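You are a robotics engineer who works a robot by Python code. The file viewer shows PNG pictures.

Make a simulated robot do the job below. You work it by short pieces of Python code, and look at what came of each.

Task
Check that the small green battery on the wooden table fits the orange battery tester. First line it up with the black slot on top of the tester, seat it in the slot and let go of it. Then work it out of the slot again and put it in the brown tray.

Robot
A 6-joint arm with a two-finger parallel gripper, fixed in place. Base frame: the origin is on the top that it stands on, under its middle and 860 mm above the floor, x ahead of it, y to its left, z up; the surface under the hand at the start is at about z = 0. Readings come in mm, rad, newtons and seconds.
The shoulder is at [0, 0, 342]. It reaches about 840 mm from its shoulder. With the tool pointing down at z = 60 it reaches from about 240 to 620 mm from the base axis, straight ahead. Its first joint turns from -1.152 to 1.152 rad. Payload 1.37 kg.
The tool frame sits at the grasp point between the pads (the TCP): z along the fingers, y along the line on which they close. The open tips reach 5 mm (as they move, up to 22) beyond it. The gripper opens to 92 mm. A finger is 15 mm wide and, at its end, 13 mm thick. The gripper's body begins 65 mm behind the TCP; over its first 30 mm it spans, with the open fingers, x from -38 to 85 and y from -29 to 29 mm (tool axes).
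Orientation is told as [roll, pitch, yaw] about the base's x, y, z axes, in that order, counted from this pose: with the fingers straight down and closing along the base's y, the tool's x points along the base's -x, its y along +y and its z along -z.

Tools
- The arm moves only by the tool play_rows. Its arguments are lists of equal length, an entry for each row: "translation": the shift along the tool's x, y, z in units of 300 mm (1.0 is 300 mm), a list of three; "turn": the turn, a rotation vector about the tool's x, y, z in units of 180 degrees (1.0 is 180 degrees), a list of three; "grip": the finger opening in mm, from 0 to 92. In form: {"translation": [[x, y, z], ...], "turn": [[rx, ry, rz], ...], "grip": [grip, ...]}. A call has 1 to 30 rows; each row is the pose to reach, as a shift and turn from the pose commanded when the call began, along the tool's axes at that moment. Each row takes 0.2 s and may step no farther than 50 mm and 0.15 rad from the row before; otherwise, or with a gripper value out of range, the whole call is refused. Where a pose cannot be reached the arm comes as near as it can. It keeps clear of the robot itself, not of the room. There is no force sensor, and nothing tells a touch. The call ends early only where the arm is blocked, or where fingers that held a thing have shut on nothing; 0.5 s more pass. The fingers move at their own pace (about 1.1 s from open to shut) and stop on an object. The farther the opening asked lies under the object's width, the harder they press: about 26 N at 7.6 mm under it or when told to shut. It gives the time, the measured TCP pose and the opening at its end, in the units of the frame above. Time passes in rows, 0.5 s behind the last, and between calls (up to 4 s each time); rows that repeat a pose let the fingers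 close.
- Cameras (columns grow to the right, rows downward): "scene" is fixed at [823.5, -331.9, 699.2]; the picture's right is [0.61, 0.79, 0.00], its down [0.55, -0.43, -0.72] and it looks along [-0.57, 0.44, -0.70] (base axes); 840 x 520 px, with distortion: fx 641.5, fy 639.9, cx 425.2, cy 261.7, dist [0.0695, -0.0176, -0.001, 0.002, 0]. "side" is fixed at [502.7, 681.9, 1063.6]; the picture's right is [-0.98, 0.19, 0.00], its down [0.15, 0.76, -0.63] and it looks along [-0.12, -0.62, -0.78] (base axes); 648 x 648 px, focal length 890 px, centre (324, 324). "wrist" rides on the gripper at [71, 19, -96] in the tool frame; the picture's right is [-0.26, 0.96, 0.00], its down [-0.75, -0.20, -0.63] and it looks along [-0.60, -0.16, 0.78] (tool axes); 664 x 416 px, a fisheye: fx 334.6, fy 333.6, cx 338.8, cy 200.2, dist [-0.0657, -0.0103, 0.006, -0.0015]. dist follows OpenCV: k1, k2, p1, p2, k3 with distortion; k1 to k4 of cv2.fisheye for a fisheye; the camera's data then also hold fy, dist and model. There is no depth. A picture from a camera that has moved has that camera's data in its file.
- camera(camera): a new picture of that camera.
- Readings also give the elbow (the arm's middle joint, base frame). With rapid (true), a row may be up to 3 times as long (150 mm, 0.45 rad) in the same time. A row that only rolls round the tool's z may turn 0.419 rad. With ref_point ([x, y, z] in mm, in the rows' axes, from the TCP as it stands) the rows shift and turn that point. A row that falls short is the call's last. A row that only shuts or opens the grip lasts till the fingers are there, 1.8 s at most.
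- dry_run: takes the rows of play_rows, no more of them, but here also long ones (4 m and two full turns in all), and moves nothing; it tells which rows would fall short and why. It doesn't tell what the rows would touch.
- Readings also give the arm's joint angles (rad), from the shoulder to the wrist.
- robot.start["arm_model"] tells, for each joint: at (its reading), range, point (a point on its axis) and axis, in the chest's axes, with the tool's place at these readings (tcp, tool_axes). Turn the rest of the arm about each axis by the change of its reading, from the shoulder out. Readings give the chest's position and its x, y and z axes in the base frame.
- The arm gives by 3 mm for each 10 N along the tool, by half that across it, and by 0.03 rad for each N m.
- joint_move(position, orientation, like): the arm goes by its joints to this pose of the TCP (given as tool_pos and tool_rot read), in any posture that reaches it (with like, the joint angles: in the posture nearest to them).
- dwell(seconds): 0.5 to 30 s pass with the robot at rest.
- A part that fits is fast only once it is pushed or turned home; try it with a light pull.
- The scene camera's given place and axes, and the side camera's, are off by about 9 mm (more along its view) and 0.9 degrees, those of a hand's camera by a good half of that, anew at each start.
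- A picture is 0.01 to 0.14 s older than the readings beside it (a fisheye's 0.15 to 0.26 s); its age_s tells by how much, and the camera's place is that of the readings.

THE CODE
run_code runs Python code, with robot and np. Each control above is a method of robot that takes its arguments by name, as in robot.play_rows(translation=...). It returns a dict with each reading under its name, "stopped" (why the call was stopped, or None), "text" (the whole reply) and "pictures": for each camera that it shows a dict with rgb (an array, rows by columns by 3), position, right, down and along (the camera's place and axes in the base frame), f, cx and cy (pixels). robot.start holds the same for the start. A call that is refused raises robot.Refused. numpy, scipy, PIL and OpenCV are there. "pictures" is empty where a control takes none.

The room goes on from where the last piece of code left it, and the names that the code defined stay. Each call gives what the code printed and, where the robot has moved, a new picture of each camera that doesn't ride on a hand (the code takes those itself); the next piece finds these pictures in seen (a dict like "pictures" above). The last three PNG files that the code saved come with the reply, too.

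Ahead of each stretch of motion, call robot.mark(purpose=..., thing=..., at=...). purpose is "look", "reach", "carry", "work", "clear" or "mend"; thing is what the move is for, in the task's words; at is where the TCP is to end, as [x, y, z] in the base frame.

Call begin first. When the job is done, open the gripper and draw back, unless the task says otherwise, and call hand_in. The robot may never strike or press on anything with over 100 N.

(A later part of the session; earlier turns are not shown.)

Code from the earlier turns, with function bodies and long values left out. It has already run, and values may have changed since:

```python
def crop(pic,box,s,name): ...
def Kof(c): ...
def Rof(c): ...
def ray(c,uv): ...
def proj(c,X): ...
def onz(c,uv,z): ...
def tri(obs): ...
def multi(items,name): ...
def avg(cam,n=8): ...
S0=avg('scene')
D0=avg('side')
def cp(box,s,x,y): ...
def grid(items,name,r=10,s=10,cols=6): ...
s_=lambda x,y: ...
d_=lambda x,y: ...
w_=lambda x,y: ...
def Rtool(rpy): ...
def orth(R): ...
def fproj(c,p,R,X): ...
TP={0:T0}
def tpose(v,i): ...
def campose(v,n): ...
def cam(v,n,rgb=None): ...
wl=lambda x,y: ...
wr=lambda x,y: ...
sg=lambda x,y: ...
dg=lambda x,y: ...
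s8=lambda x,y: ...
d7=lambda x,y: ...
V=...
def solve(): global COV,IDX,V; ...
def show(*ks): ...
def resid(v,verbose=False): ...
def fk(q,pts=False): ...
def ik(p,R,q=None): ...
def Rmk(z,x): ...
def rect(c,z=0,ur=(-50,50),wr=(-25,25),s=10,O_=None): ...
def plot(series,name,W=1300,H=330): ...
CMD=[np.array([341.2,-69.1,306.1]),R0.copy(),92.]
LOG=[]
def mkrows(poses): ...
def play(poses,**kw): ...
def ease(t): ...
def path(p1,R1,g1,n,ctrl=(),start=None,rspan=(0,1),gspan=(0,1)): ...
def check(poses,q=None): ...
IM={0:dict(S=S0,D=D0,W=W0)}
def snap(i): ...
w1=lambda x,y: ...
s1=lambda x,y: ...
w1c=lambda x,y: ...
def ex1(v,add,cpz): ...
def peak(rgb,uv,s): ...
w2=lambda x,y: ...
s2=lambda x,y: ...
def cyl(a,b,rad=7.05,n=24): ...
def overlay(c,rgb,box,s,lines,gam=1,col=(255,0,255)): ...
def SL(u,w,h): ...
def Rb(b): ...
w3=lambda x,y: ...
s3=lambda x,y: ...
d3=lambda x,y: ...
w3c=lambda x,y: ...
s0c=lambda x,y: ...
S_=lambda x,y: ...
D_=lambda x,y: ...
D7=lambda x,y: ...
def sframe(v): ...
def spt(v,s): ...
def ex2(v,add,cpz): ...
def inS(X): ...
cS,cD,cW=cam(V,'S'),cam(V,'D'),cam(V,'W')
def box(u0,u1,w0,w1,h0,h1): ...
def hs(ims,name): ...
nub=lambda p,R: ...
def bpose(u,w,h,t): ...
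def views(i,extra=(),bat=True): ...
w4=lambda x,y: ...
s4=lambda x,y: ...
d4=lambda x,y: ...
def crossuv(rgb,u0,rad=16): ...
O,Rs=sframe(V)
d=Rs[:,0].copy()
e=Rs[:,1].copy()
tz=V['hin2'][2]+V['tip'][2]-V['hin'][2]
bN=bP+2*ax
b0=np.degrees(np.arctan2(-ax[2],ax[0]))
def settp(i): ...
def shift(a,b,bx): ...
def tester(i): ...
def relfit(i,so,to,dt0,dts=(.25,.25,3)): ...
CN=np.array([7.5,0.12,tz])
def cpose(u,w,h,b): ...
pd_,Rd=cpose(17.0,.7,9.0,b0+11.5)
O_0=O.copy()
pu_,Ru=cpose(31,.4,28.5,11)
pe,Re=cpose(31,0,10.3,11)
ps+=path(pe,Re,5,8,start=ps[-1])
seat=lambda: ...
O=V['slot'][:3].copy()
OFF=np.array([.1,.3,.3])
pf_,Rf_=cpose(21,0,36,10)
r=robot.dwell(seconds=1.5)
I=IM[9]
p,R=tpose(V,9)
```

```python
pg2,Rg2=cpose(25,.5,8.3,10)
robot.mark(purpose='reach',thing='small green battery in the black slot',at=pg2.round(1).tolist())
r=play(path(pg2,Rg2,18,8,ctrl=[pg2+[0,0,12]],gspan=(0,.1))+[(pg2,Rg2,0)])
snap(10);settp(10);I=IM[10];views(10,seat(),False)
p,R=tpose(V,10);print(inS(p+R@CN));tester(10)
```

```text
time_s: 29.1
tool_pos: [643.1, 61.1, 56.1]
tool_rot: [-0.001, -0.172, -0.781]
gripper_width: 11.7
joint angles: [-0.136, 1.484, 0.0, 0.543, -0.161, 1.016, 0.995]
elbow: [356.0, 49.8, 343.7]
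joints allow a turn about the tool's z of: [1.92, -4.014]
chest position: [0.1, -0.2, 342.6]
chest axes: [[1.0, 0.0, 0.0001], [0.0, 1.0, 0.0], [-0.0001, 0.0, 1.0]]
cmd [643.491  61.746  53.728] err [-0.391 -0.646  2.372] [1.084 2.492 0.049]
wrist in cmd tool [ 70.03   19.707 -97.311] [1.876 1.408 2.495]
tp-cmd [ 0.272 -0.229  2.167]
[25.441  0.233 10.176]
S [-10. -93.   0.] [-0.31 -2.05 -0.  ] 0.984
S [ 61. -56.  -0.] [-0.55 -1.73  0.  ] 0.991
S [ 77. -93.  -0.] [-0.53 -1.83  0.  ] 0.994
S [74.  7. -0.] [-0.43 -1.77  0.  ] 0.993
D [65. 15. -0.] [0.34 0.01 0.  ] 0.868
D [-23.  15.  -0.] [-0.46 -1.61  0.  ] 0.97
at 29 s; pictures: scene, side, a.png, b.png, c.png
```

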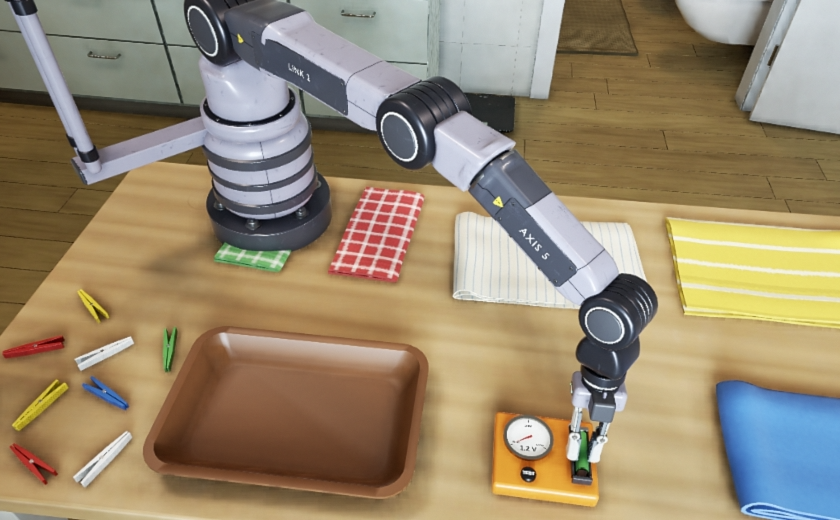

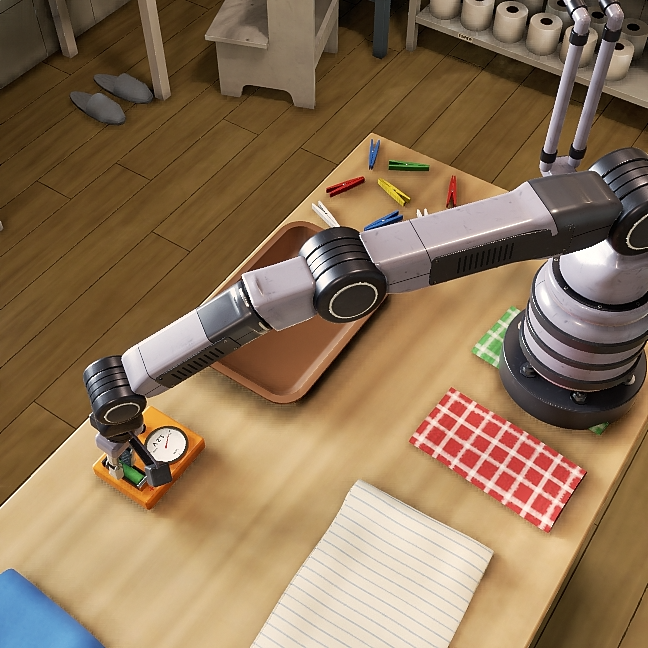

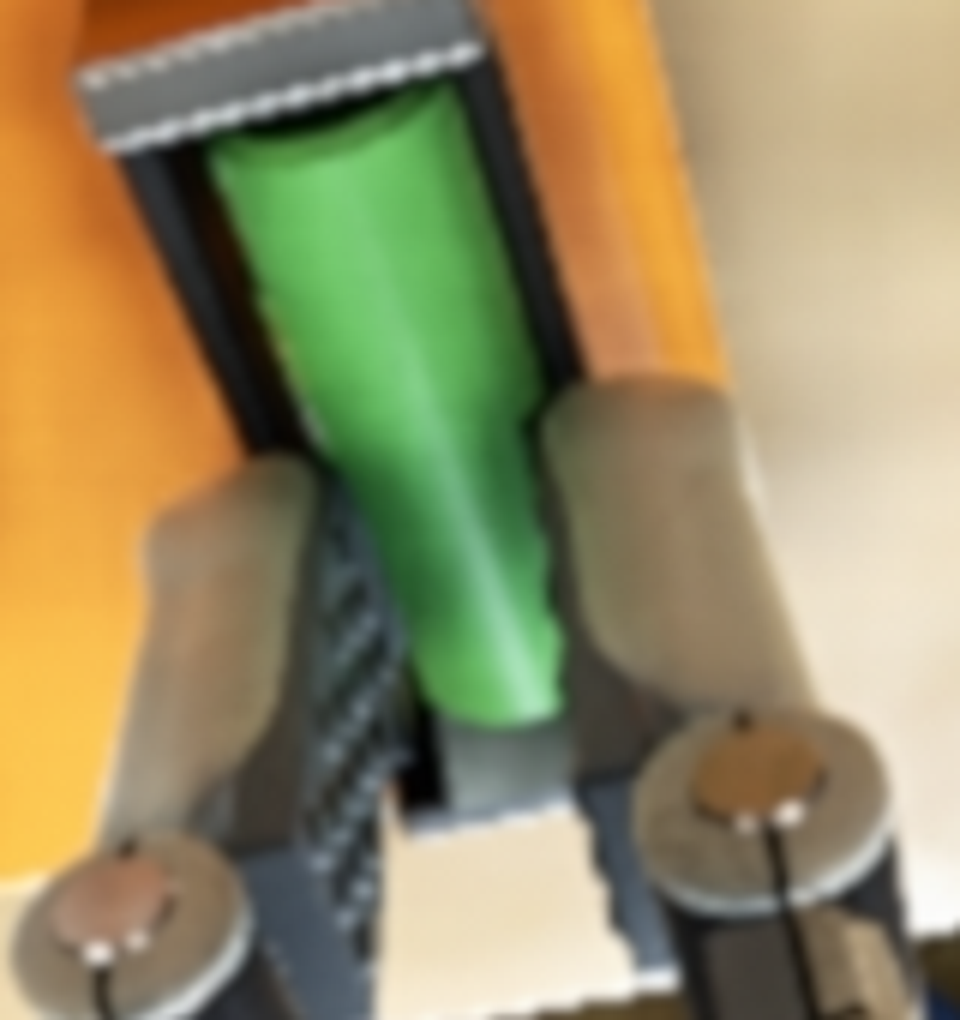

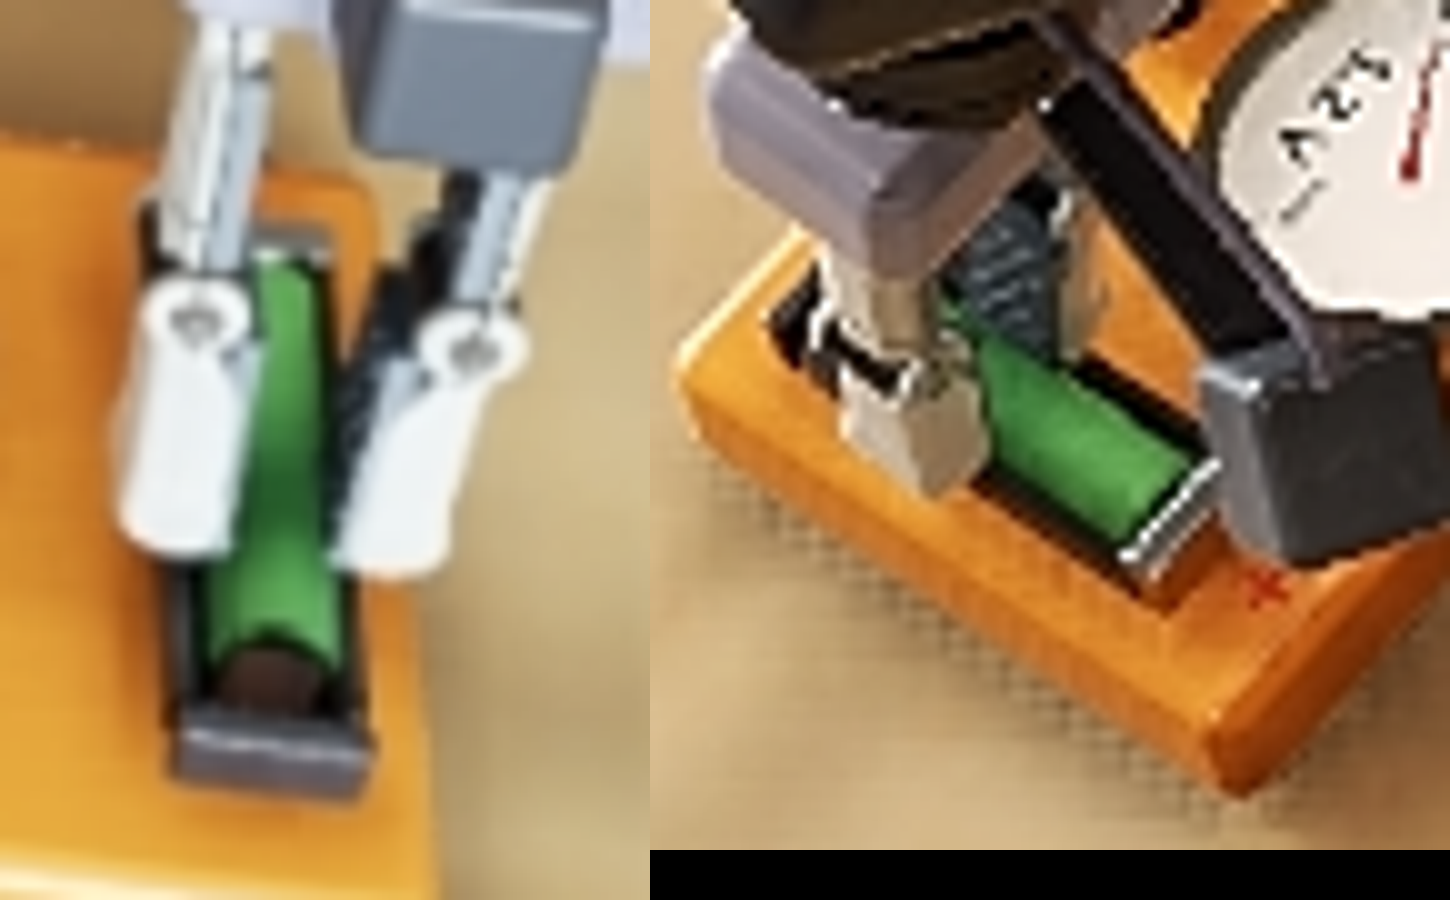

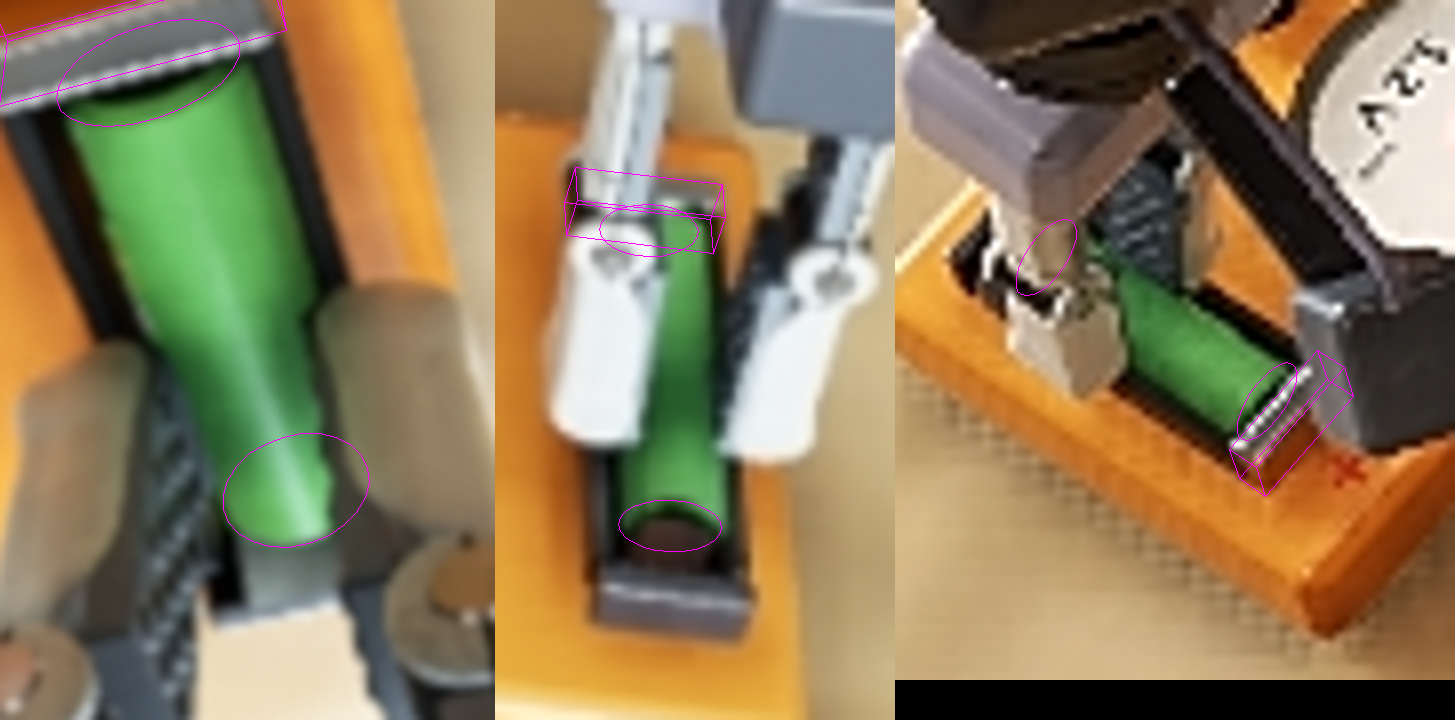

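```python
def lever(t,dh):
    a=np.radians(t);u,h=25.0,10.1-7.15
    return cpose(u*np.cos(a)-h*np.sin(a),.5,7.15+u*np.sin(a)+h*np.cos(a)+dh,10+t)
ps=[(*lever(7*ease(i/6),-1.8+2.0*ease(i/6)),0) for i in range(1,7)]
robot.mark(purpose='work',thing='work the small green battery out of the black slot',at=lever(15,0)[0].round(1).tolist())
r=play(ps)
snap(11);settp(11);I=IM[11];views(11,seat(),False)
p,R=tpose(V,11);print(inS(p+R@CN));tester(11)
```

```text
time_s: 30.7
tool_pos: [640.0, 64.9, 61.1]
tool_rot: [0.005, -0.298, -0.783]
gripper_width: 0.0
joint angles: [-0.171, 1.389, 0.0, 0.77, -0.326, 0.829, 1.157]
elbow: [354.5, 58.8, 376.8]
joints allow a turn about the tool's z of: [1.745, -4.014]
chest position: [0.1, -0.2, 342.6]
chest axes: [[1.0, 0.0, 0.0], [0.0, 1.0, 0.0], [0.0, 0.0, 1.0]]
stopped in row 6: the held thing left the tool; the commanded pose is now the measured one
cmd [641.193  64.025  59.049] err [-1.193  0.875  2.051] [ 2.479 -4.287 -0.314]
wrist in cmd tool [ 71.033  19.269 -96.956] [ 1.888 -3.438  1.708]
tp-cmd [-0.487  0.777  1.845]
[23.728  0.519 14.869]
S [-10. -93.   0.] [-0.84 -1.13 -0.  ] 0.975
S [ 61. -56.  -0.] [-1.51 -0.15  0.  ] 0.993
S [ 77. -93.  -0.] [-1.07 -0.01  0.  ] 0.998
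S [74.  7. -0.] [-2.12 -0.14  0.  ] 0.992
D [65. 15. -0.] [-2.07 -0.27  0.  ] 0.995
D [-23.  15.  -0.] [-2.15 -0.89  0.  ] 0.978
at 31 s; pictures: scene, side, a.png, b.png, c.png
```

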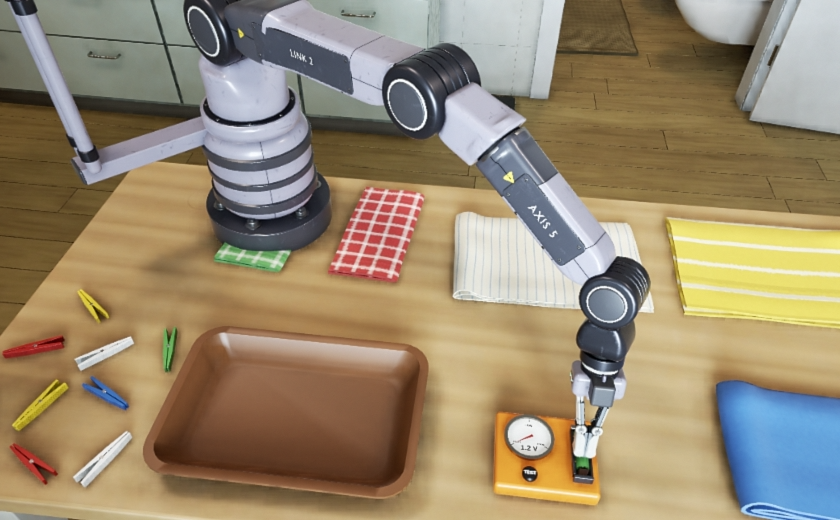

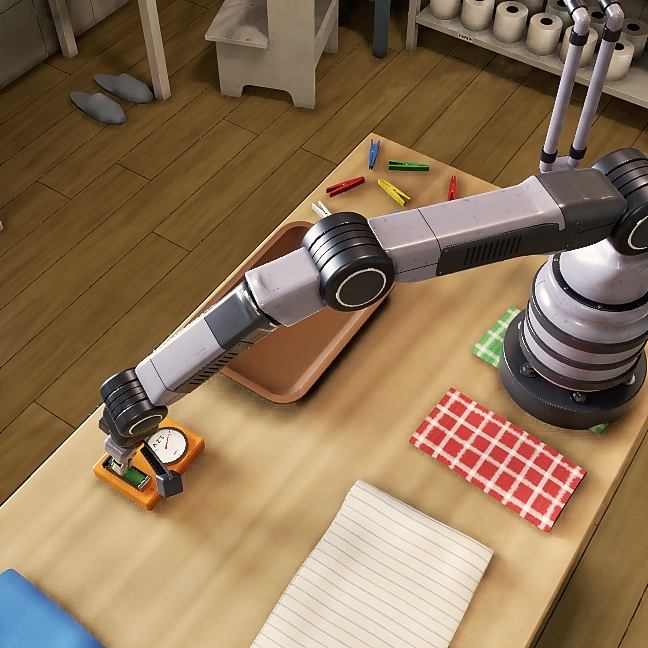

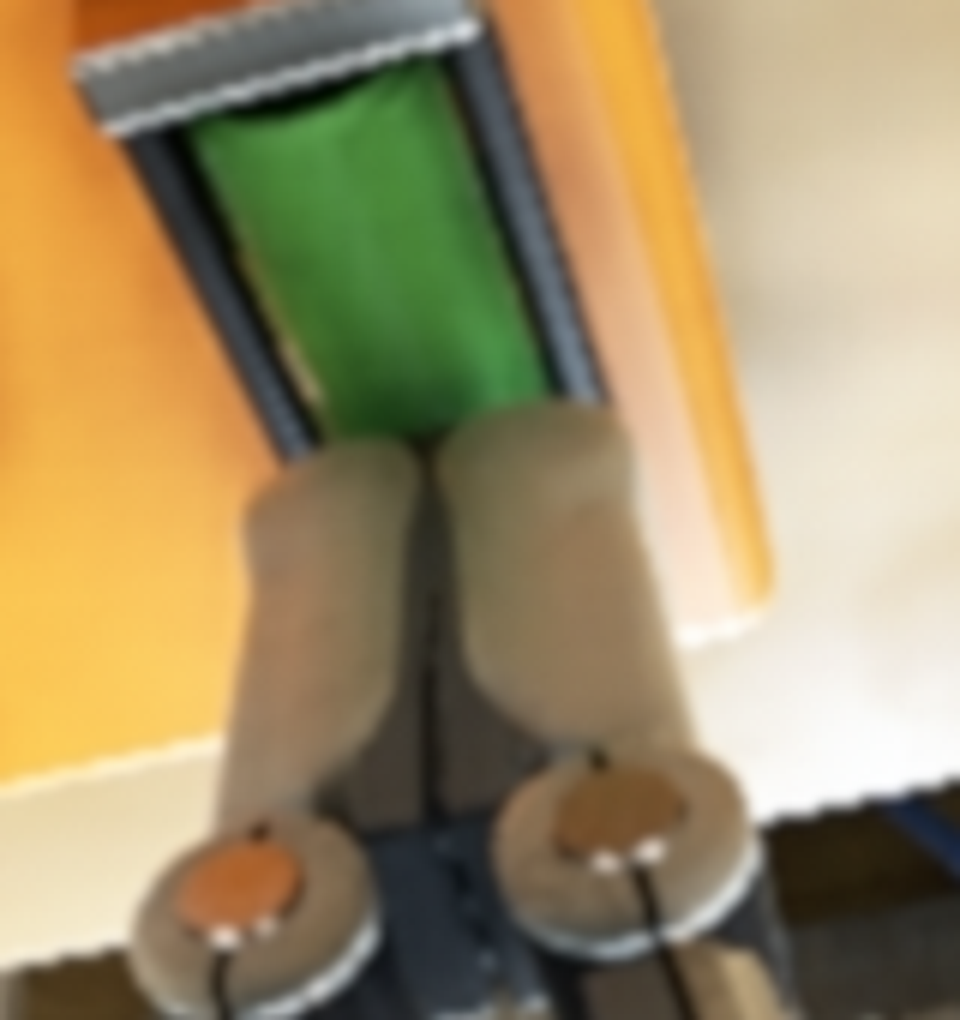

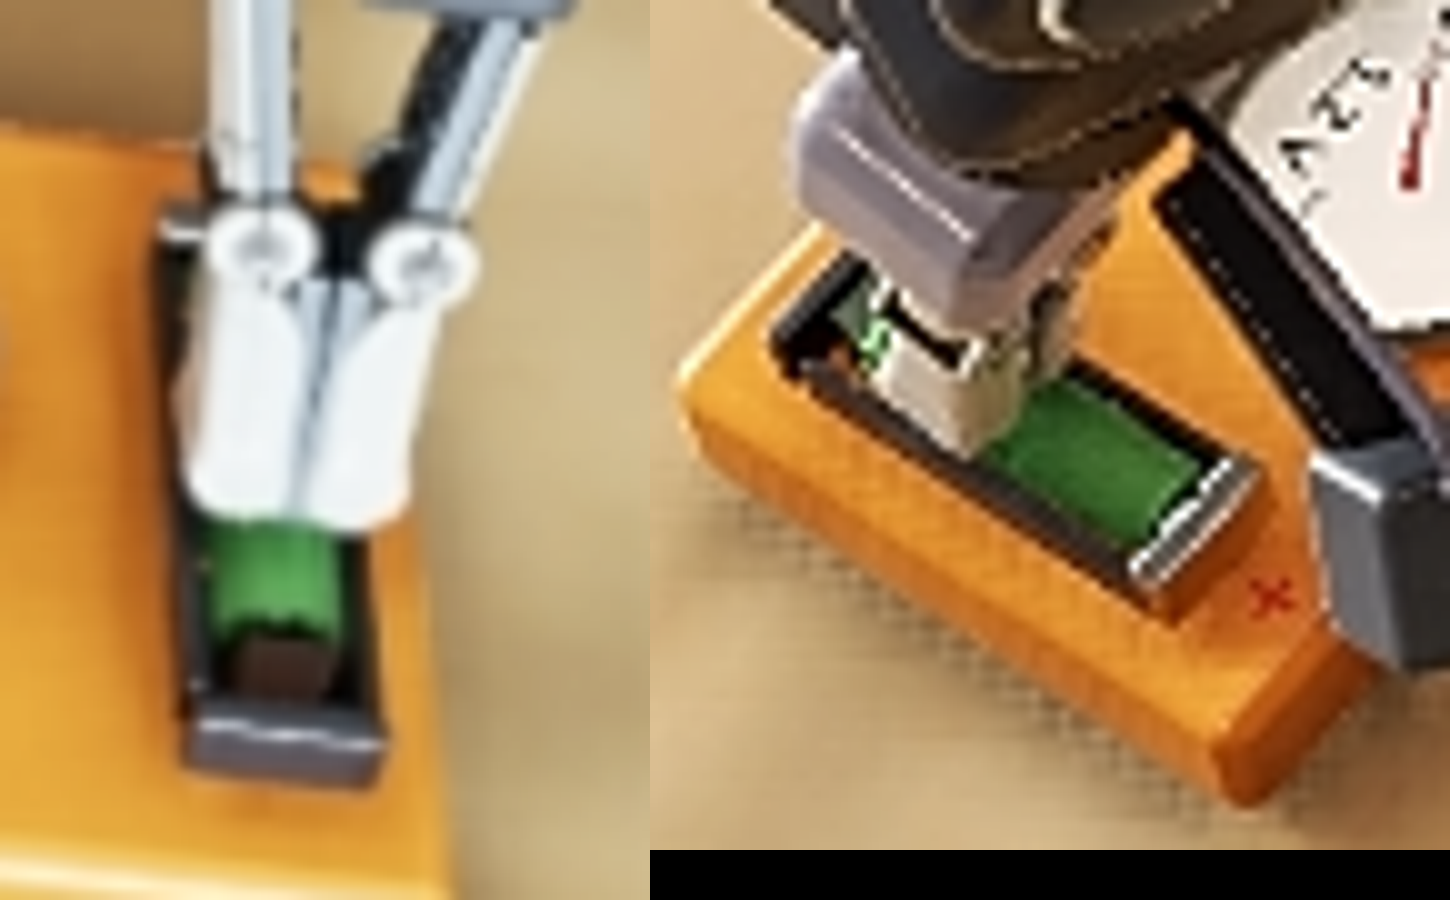

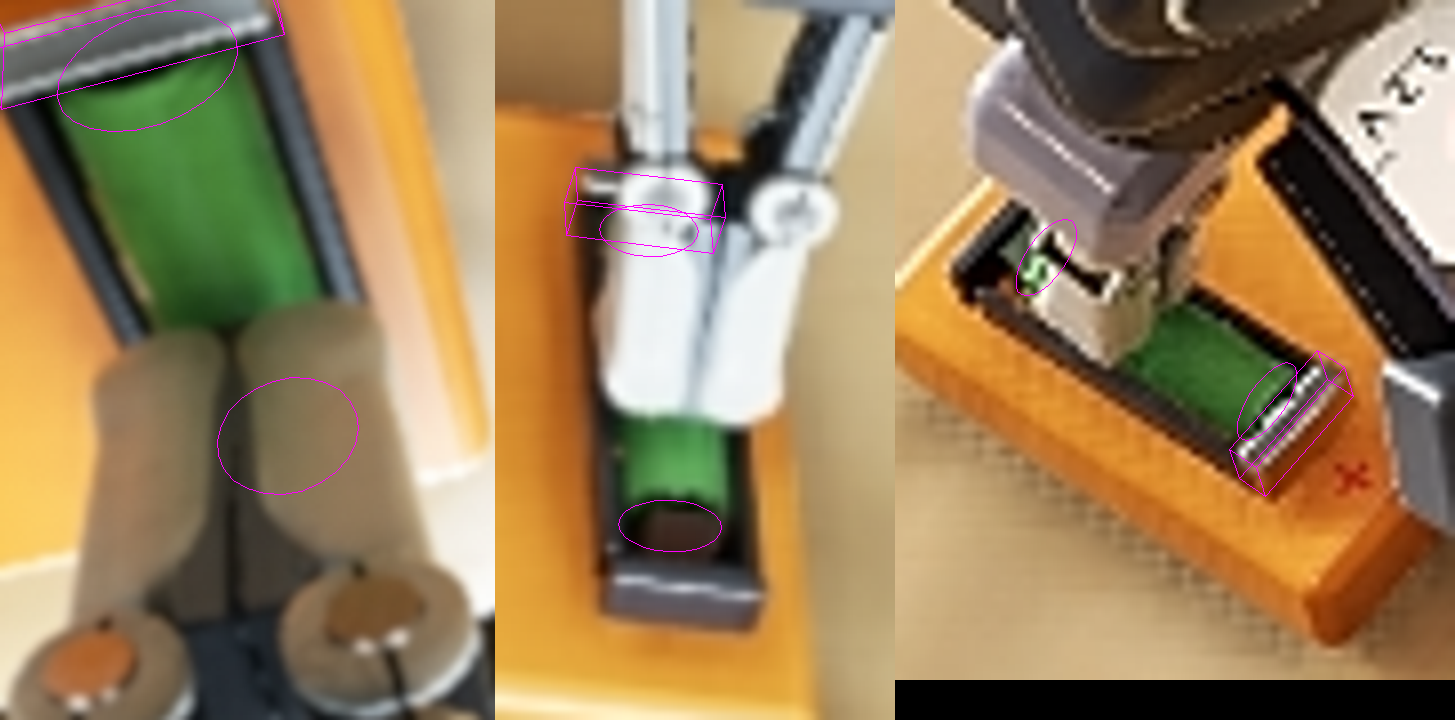

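```python
CMD[0]=TP[11][0].copy();CMD[1]=TP[11][1].copy()
in0=lambda X:Rs.T@(X-O_0)
for a,b in[((390,748),(130,358)),((178,722),(275,212))]:
    X,er=tri([(cS,S_(*a)),(cD,D_(*b))]);print(in0(X),er)
hs([overlay(cS,S0['rgb'],(568,462,600,492),20,[],.5),overlay(cD,D0['rgb'],(98,448,126,478),20,[],.5)],'a.png')
overlay(cS,IM[9]['W']['rgb'],(300,135,410,215),12,[],.5).save('b.png')
hs([overlay(cS,IM[1]['S']['rgb'],(396,290,428,342),16,[],1.5),overlay(cS,IM[9]['S']['rgb'],(590,415,620,455),16,[],1.5),overlay(cS,IM[0]['S']['rgb'],(355,145,385,180),16,[],1.5)],'c.png')
for i in(5,6,7,8,10,11):
    k={5:4,6:5,7:6,8:7,10:10,11:11}[i];a,c=LOG[k];R=TP[i][1];w=IM[i]['W']
    print(i,[inS(x+R@CN)[2].round(1) for x in(np.array(a['tool_pos']),fk(np.array(a['joint angles']))[0],w['position']-R@np.array([71.1,19,-95.3]),c[0])])
```

```text
[56.172  9.151  7.49 ] [array([-0.1, -0. ]), array([-0.1,  0. ])]
[ 55.821 -10.429   6.856] [array([-0.1, -0.1]), array([-0.1,  0. ])]
5 [np.float64(10.1), np.float64(10.0), np.float64(10.1), np.float64(5.9)]
6 [np.float64(9.9), np.float64(9.9), np.float64(8.7), np.float64(3.0)]
7 [np.float64(9.2), np.float64(9.5), np.float64(10.3), np.float64(8.4)]
8 [np.float64(14.7), np.float64(13.6), np.float64(14.4), np.float64(9.7)]
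10 [np.float64(10.4), np.float64(9.3), np.float64(10.0), np.float64(8.0)]
11 [np.float64(15.1), np.float64(14.6), np.float64(14.7), np.float64(13.0)]
at 31 s; pictures: a.png, b.png, c.png
```

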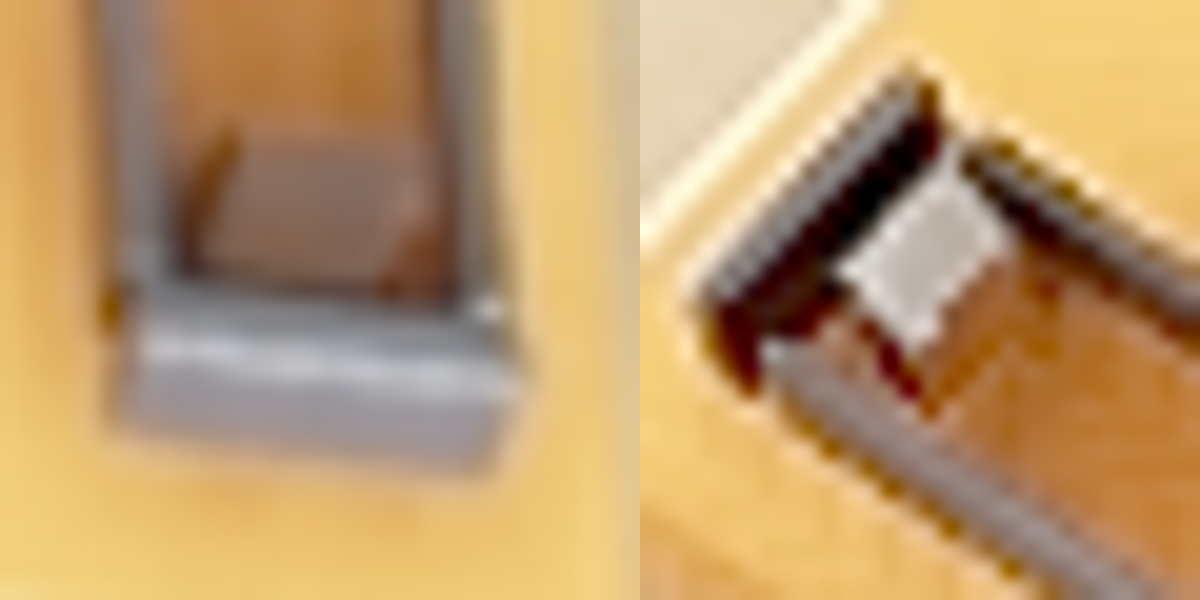

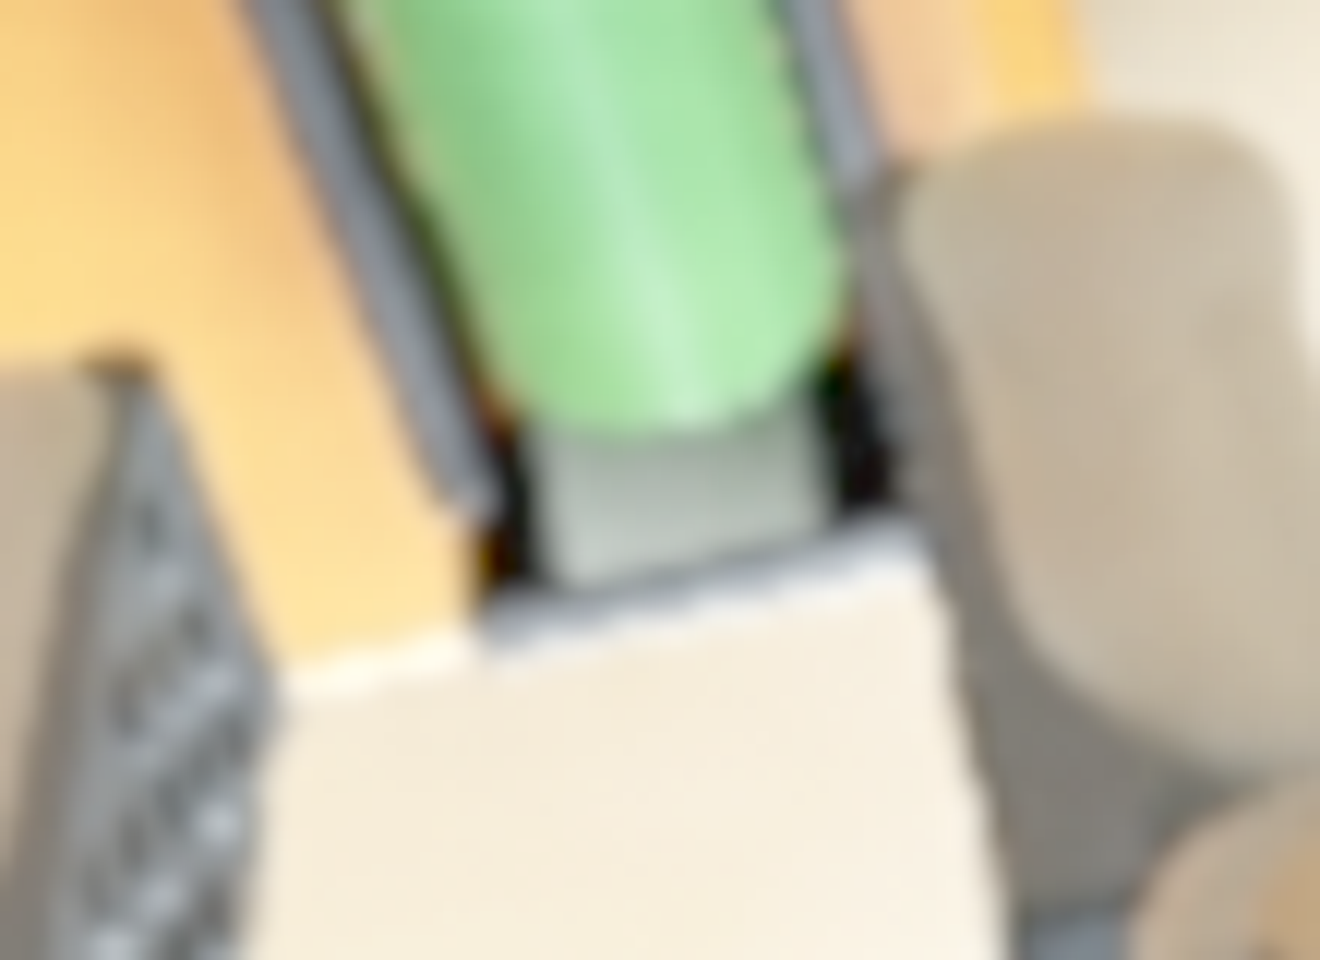

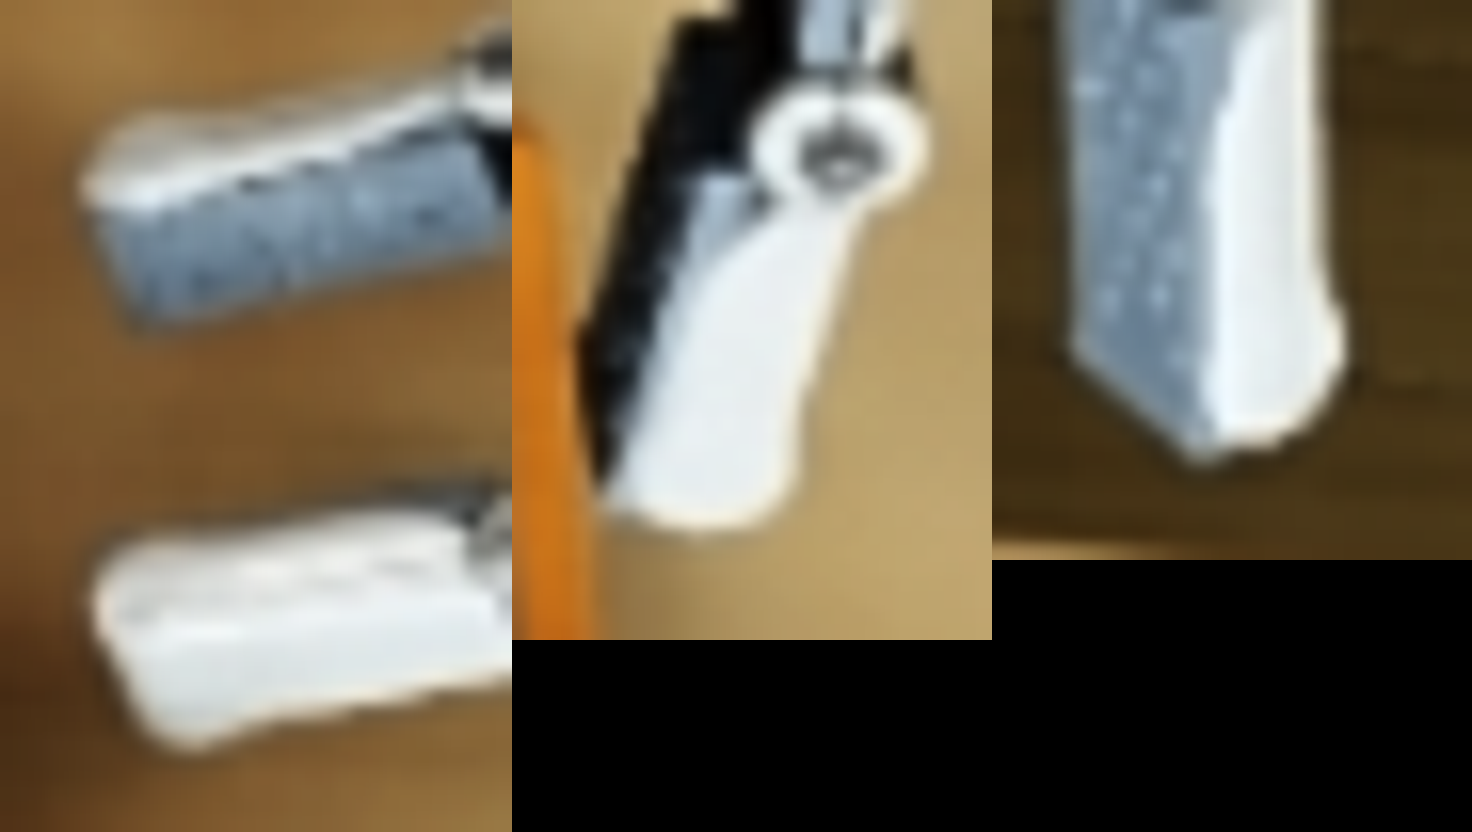

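```python
yaw0=V['slot'][3];d0,e0=d.copy(),e.copy()
def setslot(du,dw,dy):
    global O,d,e
    V['slot'][:3]=O_0+du*d0+dw*e0;V['slot'][3]=yaw0+dy;o,Rr=sframe(V);O=o.copy();d=Rr[:,0].copy();e=Rr[:,1].copy()
setslot(-2.0,-.85,10.5)
print(inS(CMD[0]+CMD[1]@CN))
OFF=np.array([0,0,.3])
pa,Ra=cpose(8.5,0,22,55);pb,_=cpose(8.5,0,4.8,55)
ps=path(pa,Ra,16.5,10,ctrl=[CMD[0]+[0,0,22]],rspan=(.1,1),gspan=(.3,.4))
ps+=path(pb,Ra,16.5,7,start=ps[-1])
check(ps);print(robot.dry_run(**mkrows(ps))['text'])
# camera housing extent
p,R=tpose(V,1);L=[[p+R@[x,19,z] for x,z in[(60,-85),(85,-85),(100,-110),(100,-130),(60,-130),(60,-85)]]]
for z in(tz-1.1,tz+.9):L+=[[p+R@[x,y,z] for x,y in[(7.5,s*18.3),(7.5,s*31),(-7.5,s*31),(-7.5,s*18.3),(7.5,s*18.3)]] for s in(1,-1)]
overlay(cam(V,'S'),IM[1]['S']['rgb'],(390,225,520,345),9,L).save('a.png')
```

```text
[25.174 -0.515 14.869]
[640.7  64.8  62.1] 0.0 step 1.2 0.000 [-0.17  1.38  0.78 -0.33  0.83  1.16] er 0.0 low 38.8
[640.5  65.   65. ] 0.0 step 2.9 0.023 [-0.18  1.37  0.81 -0.36  0.81  1.19] er 0.0 low 41.7
[639.7  65.8  68.5] 0.0 step 3.6 0.061 [-0.19  1.34  0.88 -0.46  0.75  1.29] er 0.0 low 45.2
[638.   67.5  71.3] 16.5 step 3.7 0.088 [-0.22  1.32  0.96 -0.63  0.7   1.45] er 0.0 low 48.2
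[635.3  70.2  72.6] 16.5 step 4.1 0.104 [-0.25  1.3   1.04 -0.85  0.67  1.67] er 0.0 low 50.0
[631.7  73.9  72.1] 16.5 step 5.2 0.110 [-0.29  1.3   1.1  -1.08  0.67  1.91] er 0.0 low 50.3
[627.5  78.1  70.1] 16.5 step 6.3 0.104 [-0.32  1.31  1.14 -1.27  0.72  2.12] er 0.0 low 49.2
[623.5  82.2  67.2] 16.5 step 6.4 0.088 [-0.35  1.33  1.17 -1.41  0.78  2.26] er 0.0 low 43.5
[620.4  85.3  64.7] 16.5 step 5.0 0.061 [-0.36  1.35  1.18 -1.48  0.82  2.35] er 0.0 low 34.7
[619.3  86.5  63.7] 16.5 step 2.0 0.023 [-0.37  1.36  1.18 -1.51  0.84  2.37] er 0.0 low 31.3
[619.3  86.5  62.7] 16.5 step 1.0 0.000 [-0.37  1.36  1.18 -1.51  0.84  2.37] er 0.0 low 30.4
[619.3  86.5  60.3] 16.5 step 2.5 0.000 [-0.37  1.36  1.17 -1.51  0.84  2.38] er 0.0 low 27.9
[619.3  86.5  56.9] 16.5 step 3.4 0.000 [-0.37  1.37  1.17 -1.51  0.84  2.38] er 0.0 low 24.6
[619.3  86.5  53.3] 16.5 step 3.7 0.000 [-0.37  1.38  1.16 -1.51  0.84  2.38] er 0.0 low 20.9
[619.3  86.5  49.9] 16.5 step 3.4 0.000 [-0.37  1.39  1.15 -1.51  0.84  2.38] er 0.0 low 17.6
[619.3  86.5  47.4] 16.5 step 2.5 0.000 [-0.37  1.4   1.15 -1.51  0.84  2.38] er 0.0 low 15.1
[619.3  86.5  46.5] 16.5 step 1.0 0.000 [-0.37  1.4   1.14 -1.51  0.84  2.38] er 0.0 low 14.1
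every row is in reach
at 31 s; pictures: scene, side, a.png
```

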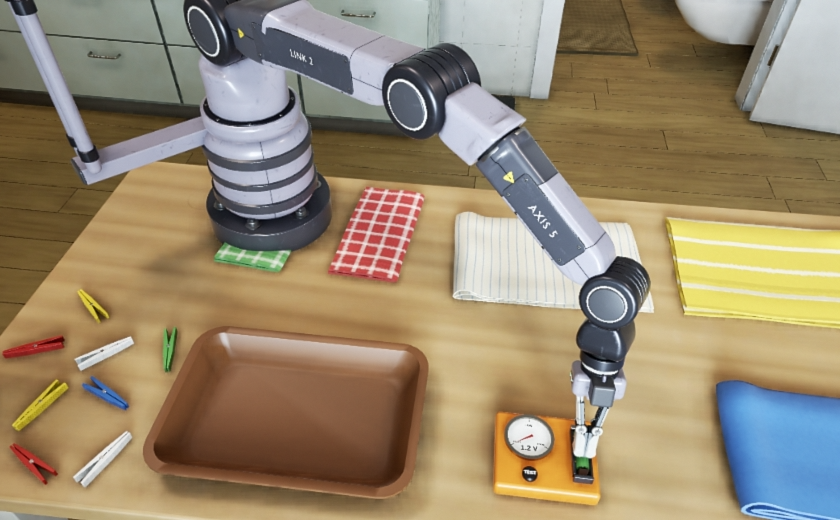

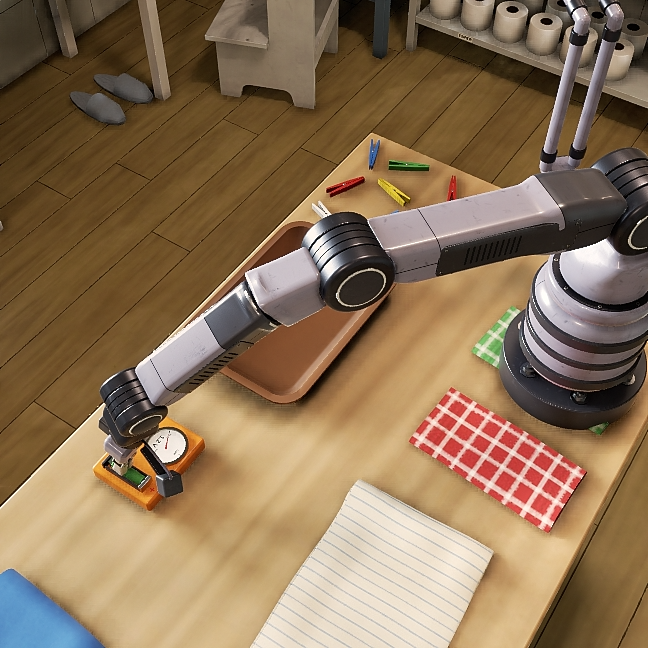

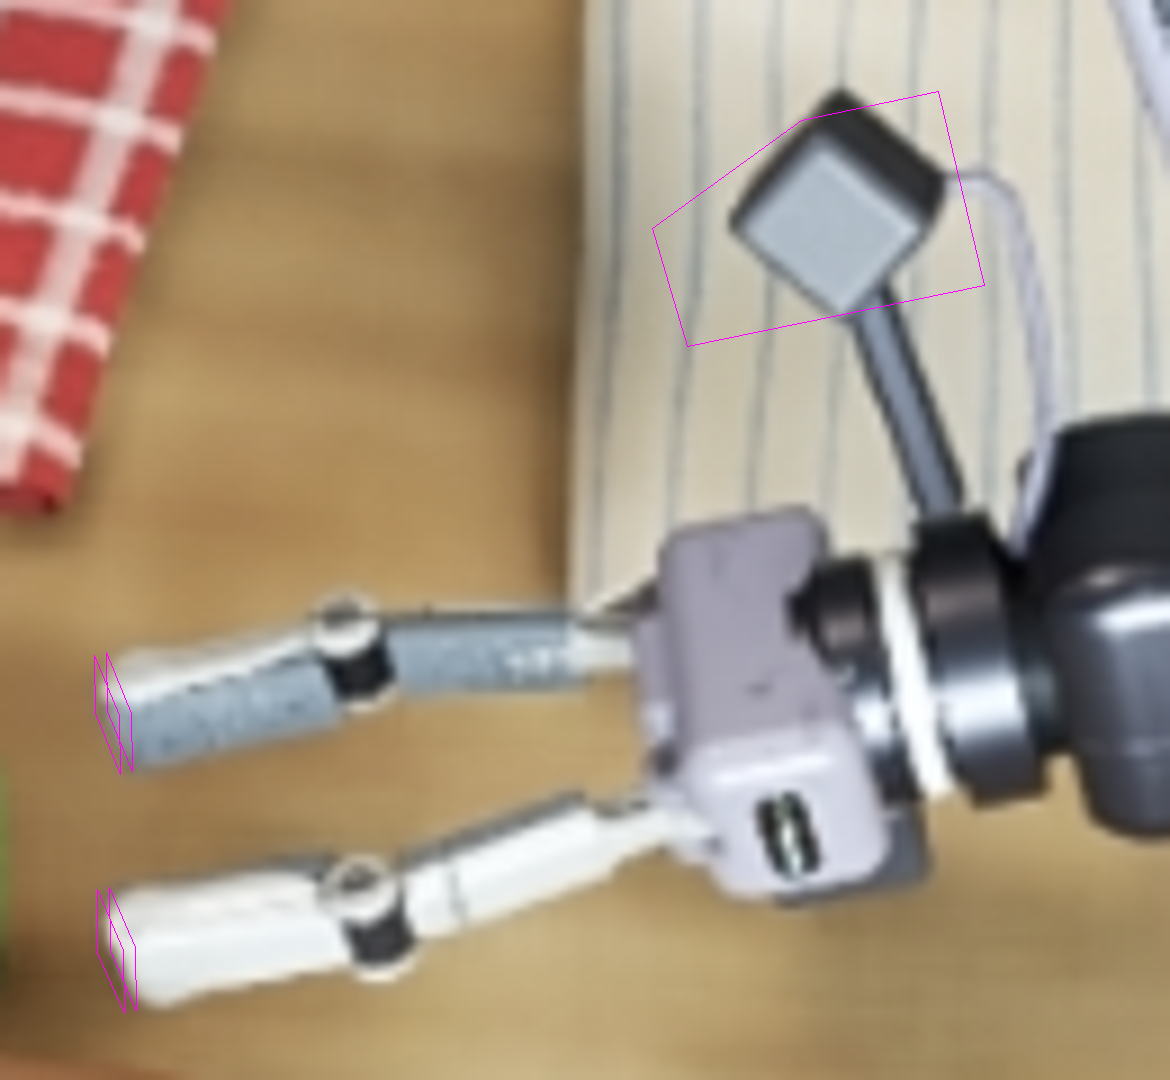

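```python
robot.mark(purpose='mend',thing='regrip the small green battery at its plus end after the slip',at=pb.round(1).tolist())
ps=path(pa,Ra,17,10,ctrl=[CMD[0]+[0,0,22]],rspan=(.1,1),gspan=(.3,.4))
ps+=path(pb,Ra,17,7,start=ps[-1])
r=play(ps)
def state(i):
    snap(i);settp(i);a,c=LOG[-1];R=TP[i][1];w=IM[i]['W']
    print('corner',[inS(x+R@CN).round(1) for x in(np.array(a['tool_pos']),fk(np.array(a['joint angles']))[0],w['position']-R@np.array([71.1,19,-95.3]),c[0])])
    views(i,seat(),False)
    try:tester(i)
    except Exception as ex:print('tester track failed')
state(12)
```

```text
time_s: 34.3
tool_pos: [620.6, 87.1, 51.2]
tool_rot: [0.005, -0.967, -0.779]
gripper_width: 17.3
joint angles: [-0.374, 1.393, 0.0, 1.141, -1.511, 0.85, 2.382]
elbow: [333.0, 127.3, 373.4]
joints allow a turn about the tool's z of: [0.524, -5.411]
chest position: [0.1, -0.2, 342.6]
chest axes: [[1.0, 0.0, 0.0002], [0.0, 1.0, 0.0], [-0.0002, 0.0, 1.0]]
cmd [619.254  86.497  46.492] err [1.346 0.603 4.708] [-2.907 -7.047 -4.173]
wrist in cmd tool [ 68.04   19.586 -96.315] [-5.54  -6.328 -4.475]
tp-cmd [0.986 0.043 4.342]
corner [array([9.2, 1.3, 9.3]), array([9.2, 1.9, 9.7]), array([9.4, 0. , 8.6]), array([ 8.6, -0. ,  4.6])]
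S [-10. -93.   0.] [-0.48 -0.74 -0.  ] 0.972
S [ 62. -57.  -0.] [-1.13  0.19  0.  ] 0.997
S [ 77. -94.  -0.] [-0.74  0.37  0.  ] 0.998
S [76.  5. -0.] [-1.68  0.25  0.  ] 0.994
D [67. 14. -0.] [-1.68  0.1   0.  ] 0.996
D [-22.  15.  -0.] [-0.94  6.64  0.  ] 0.55
at 34 s; pictures: scene, side, a.png, b.png, c.png
```

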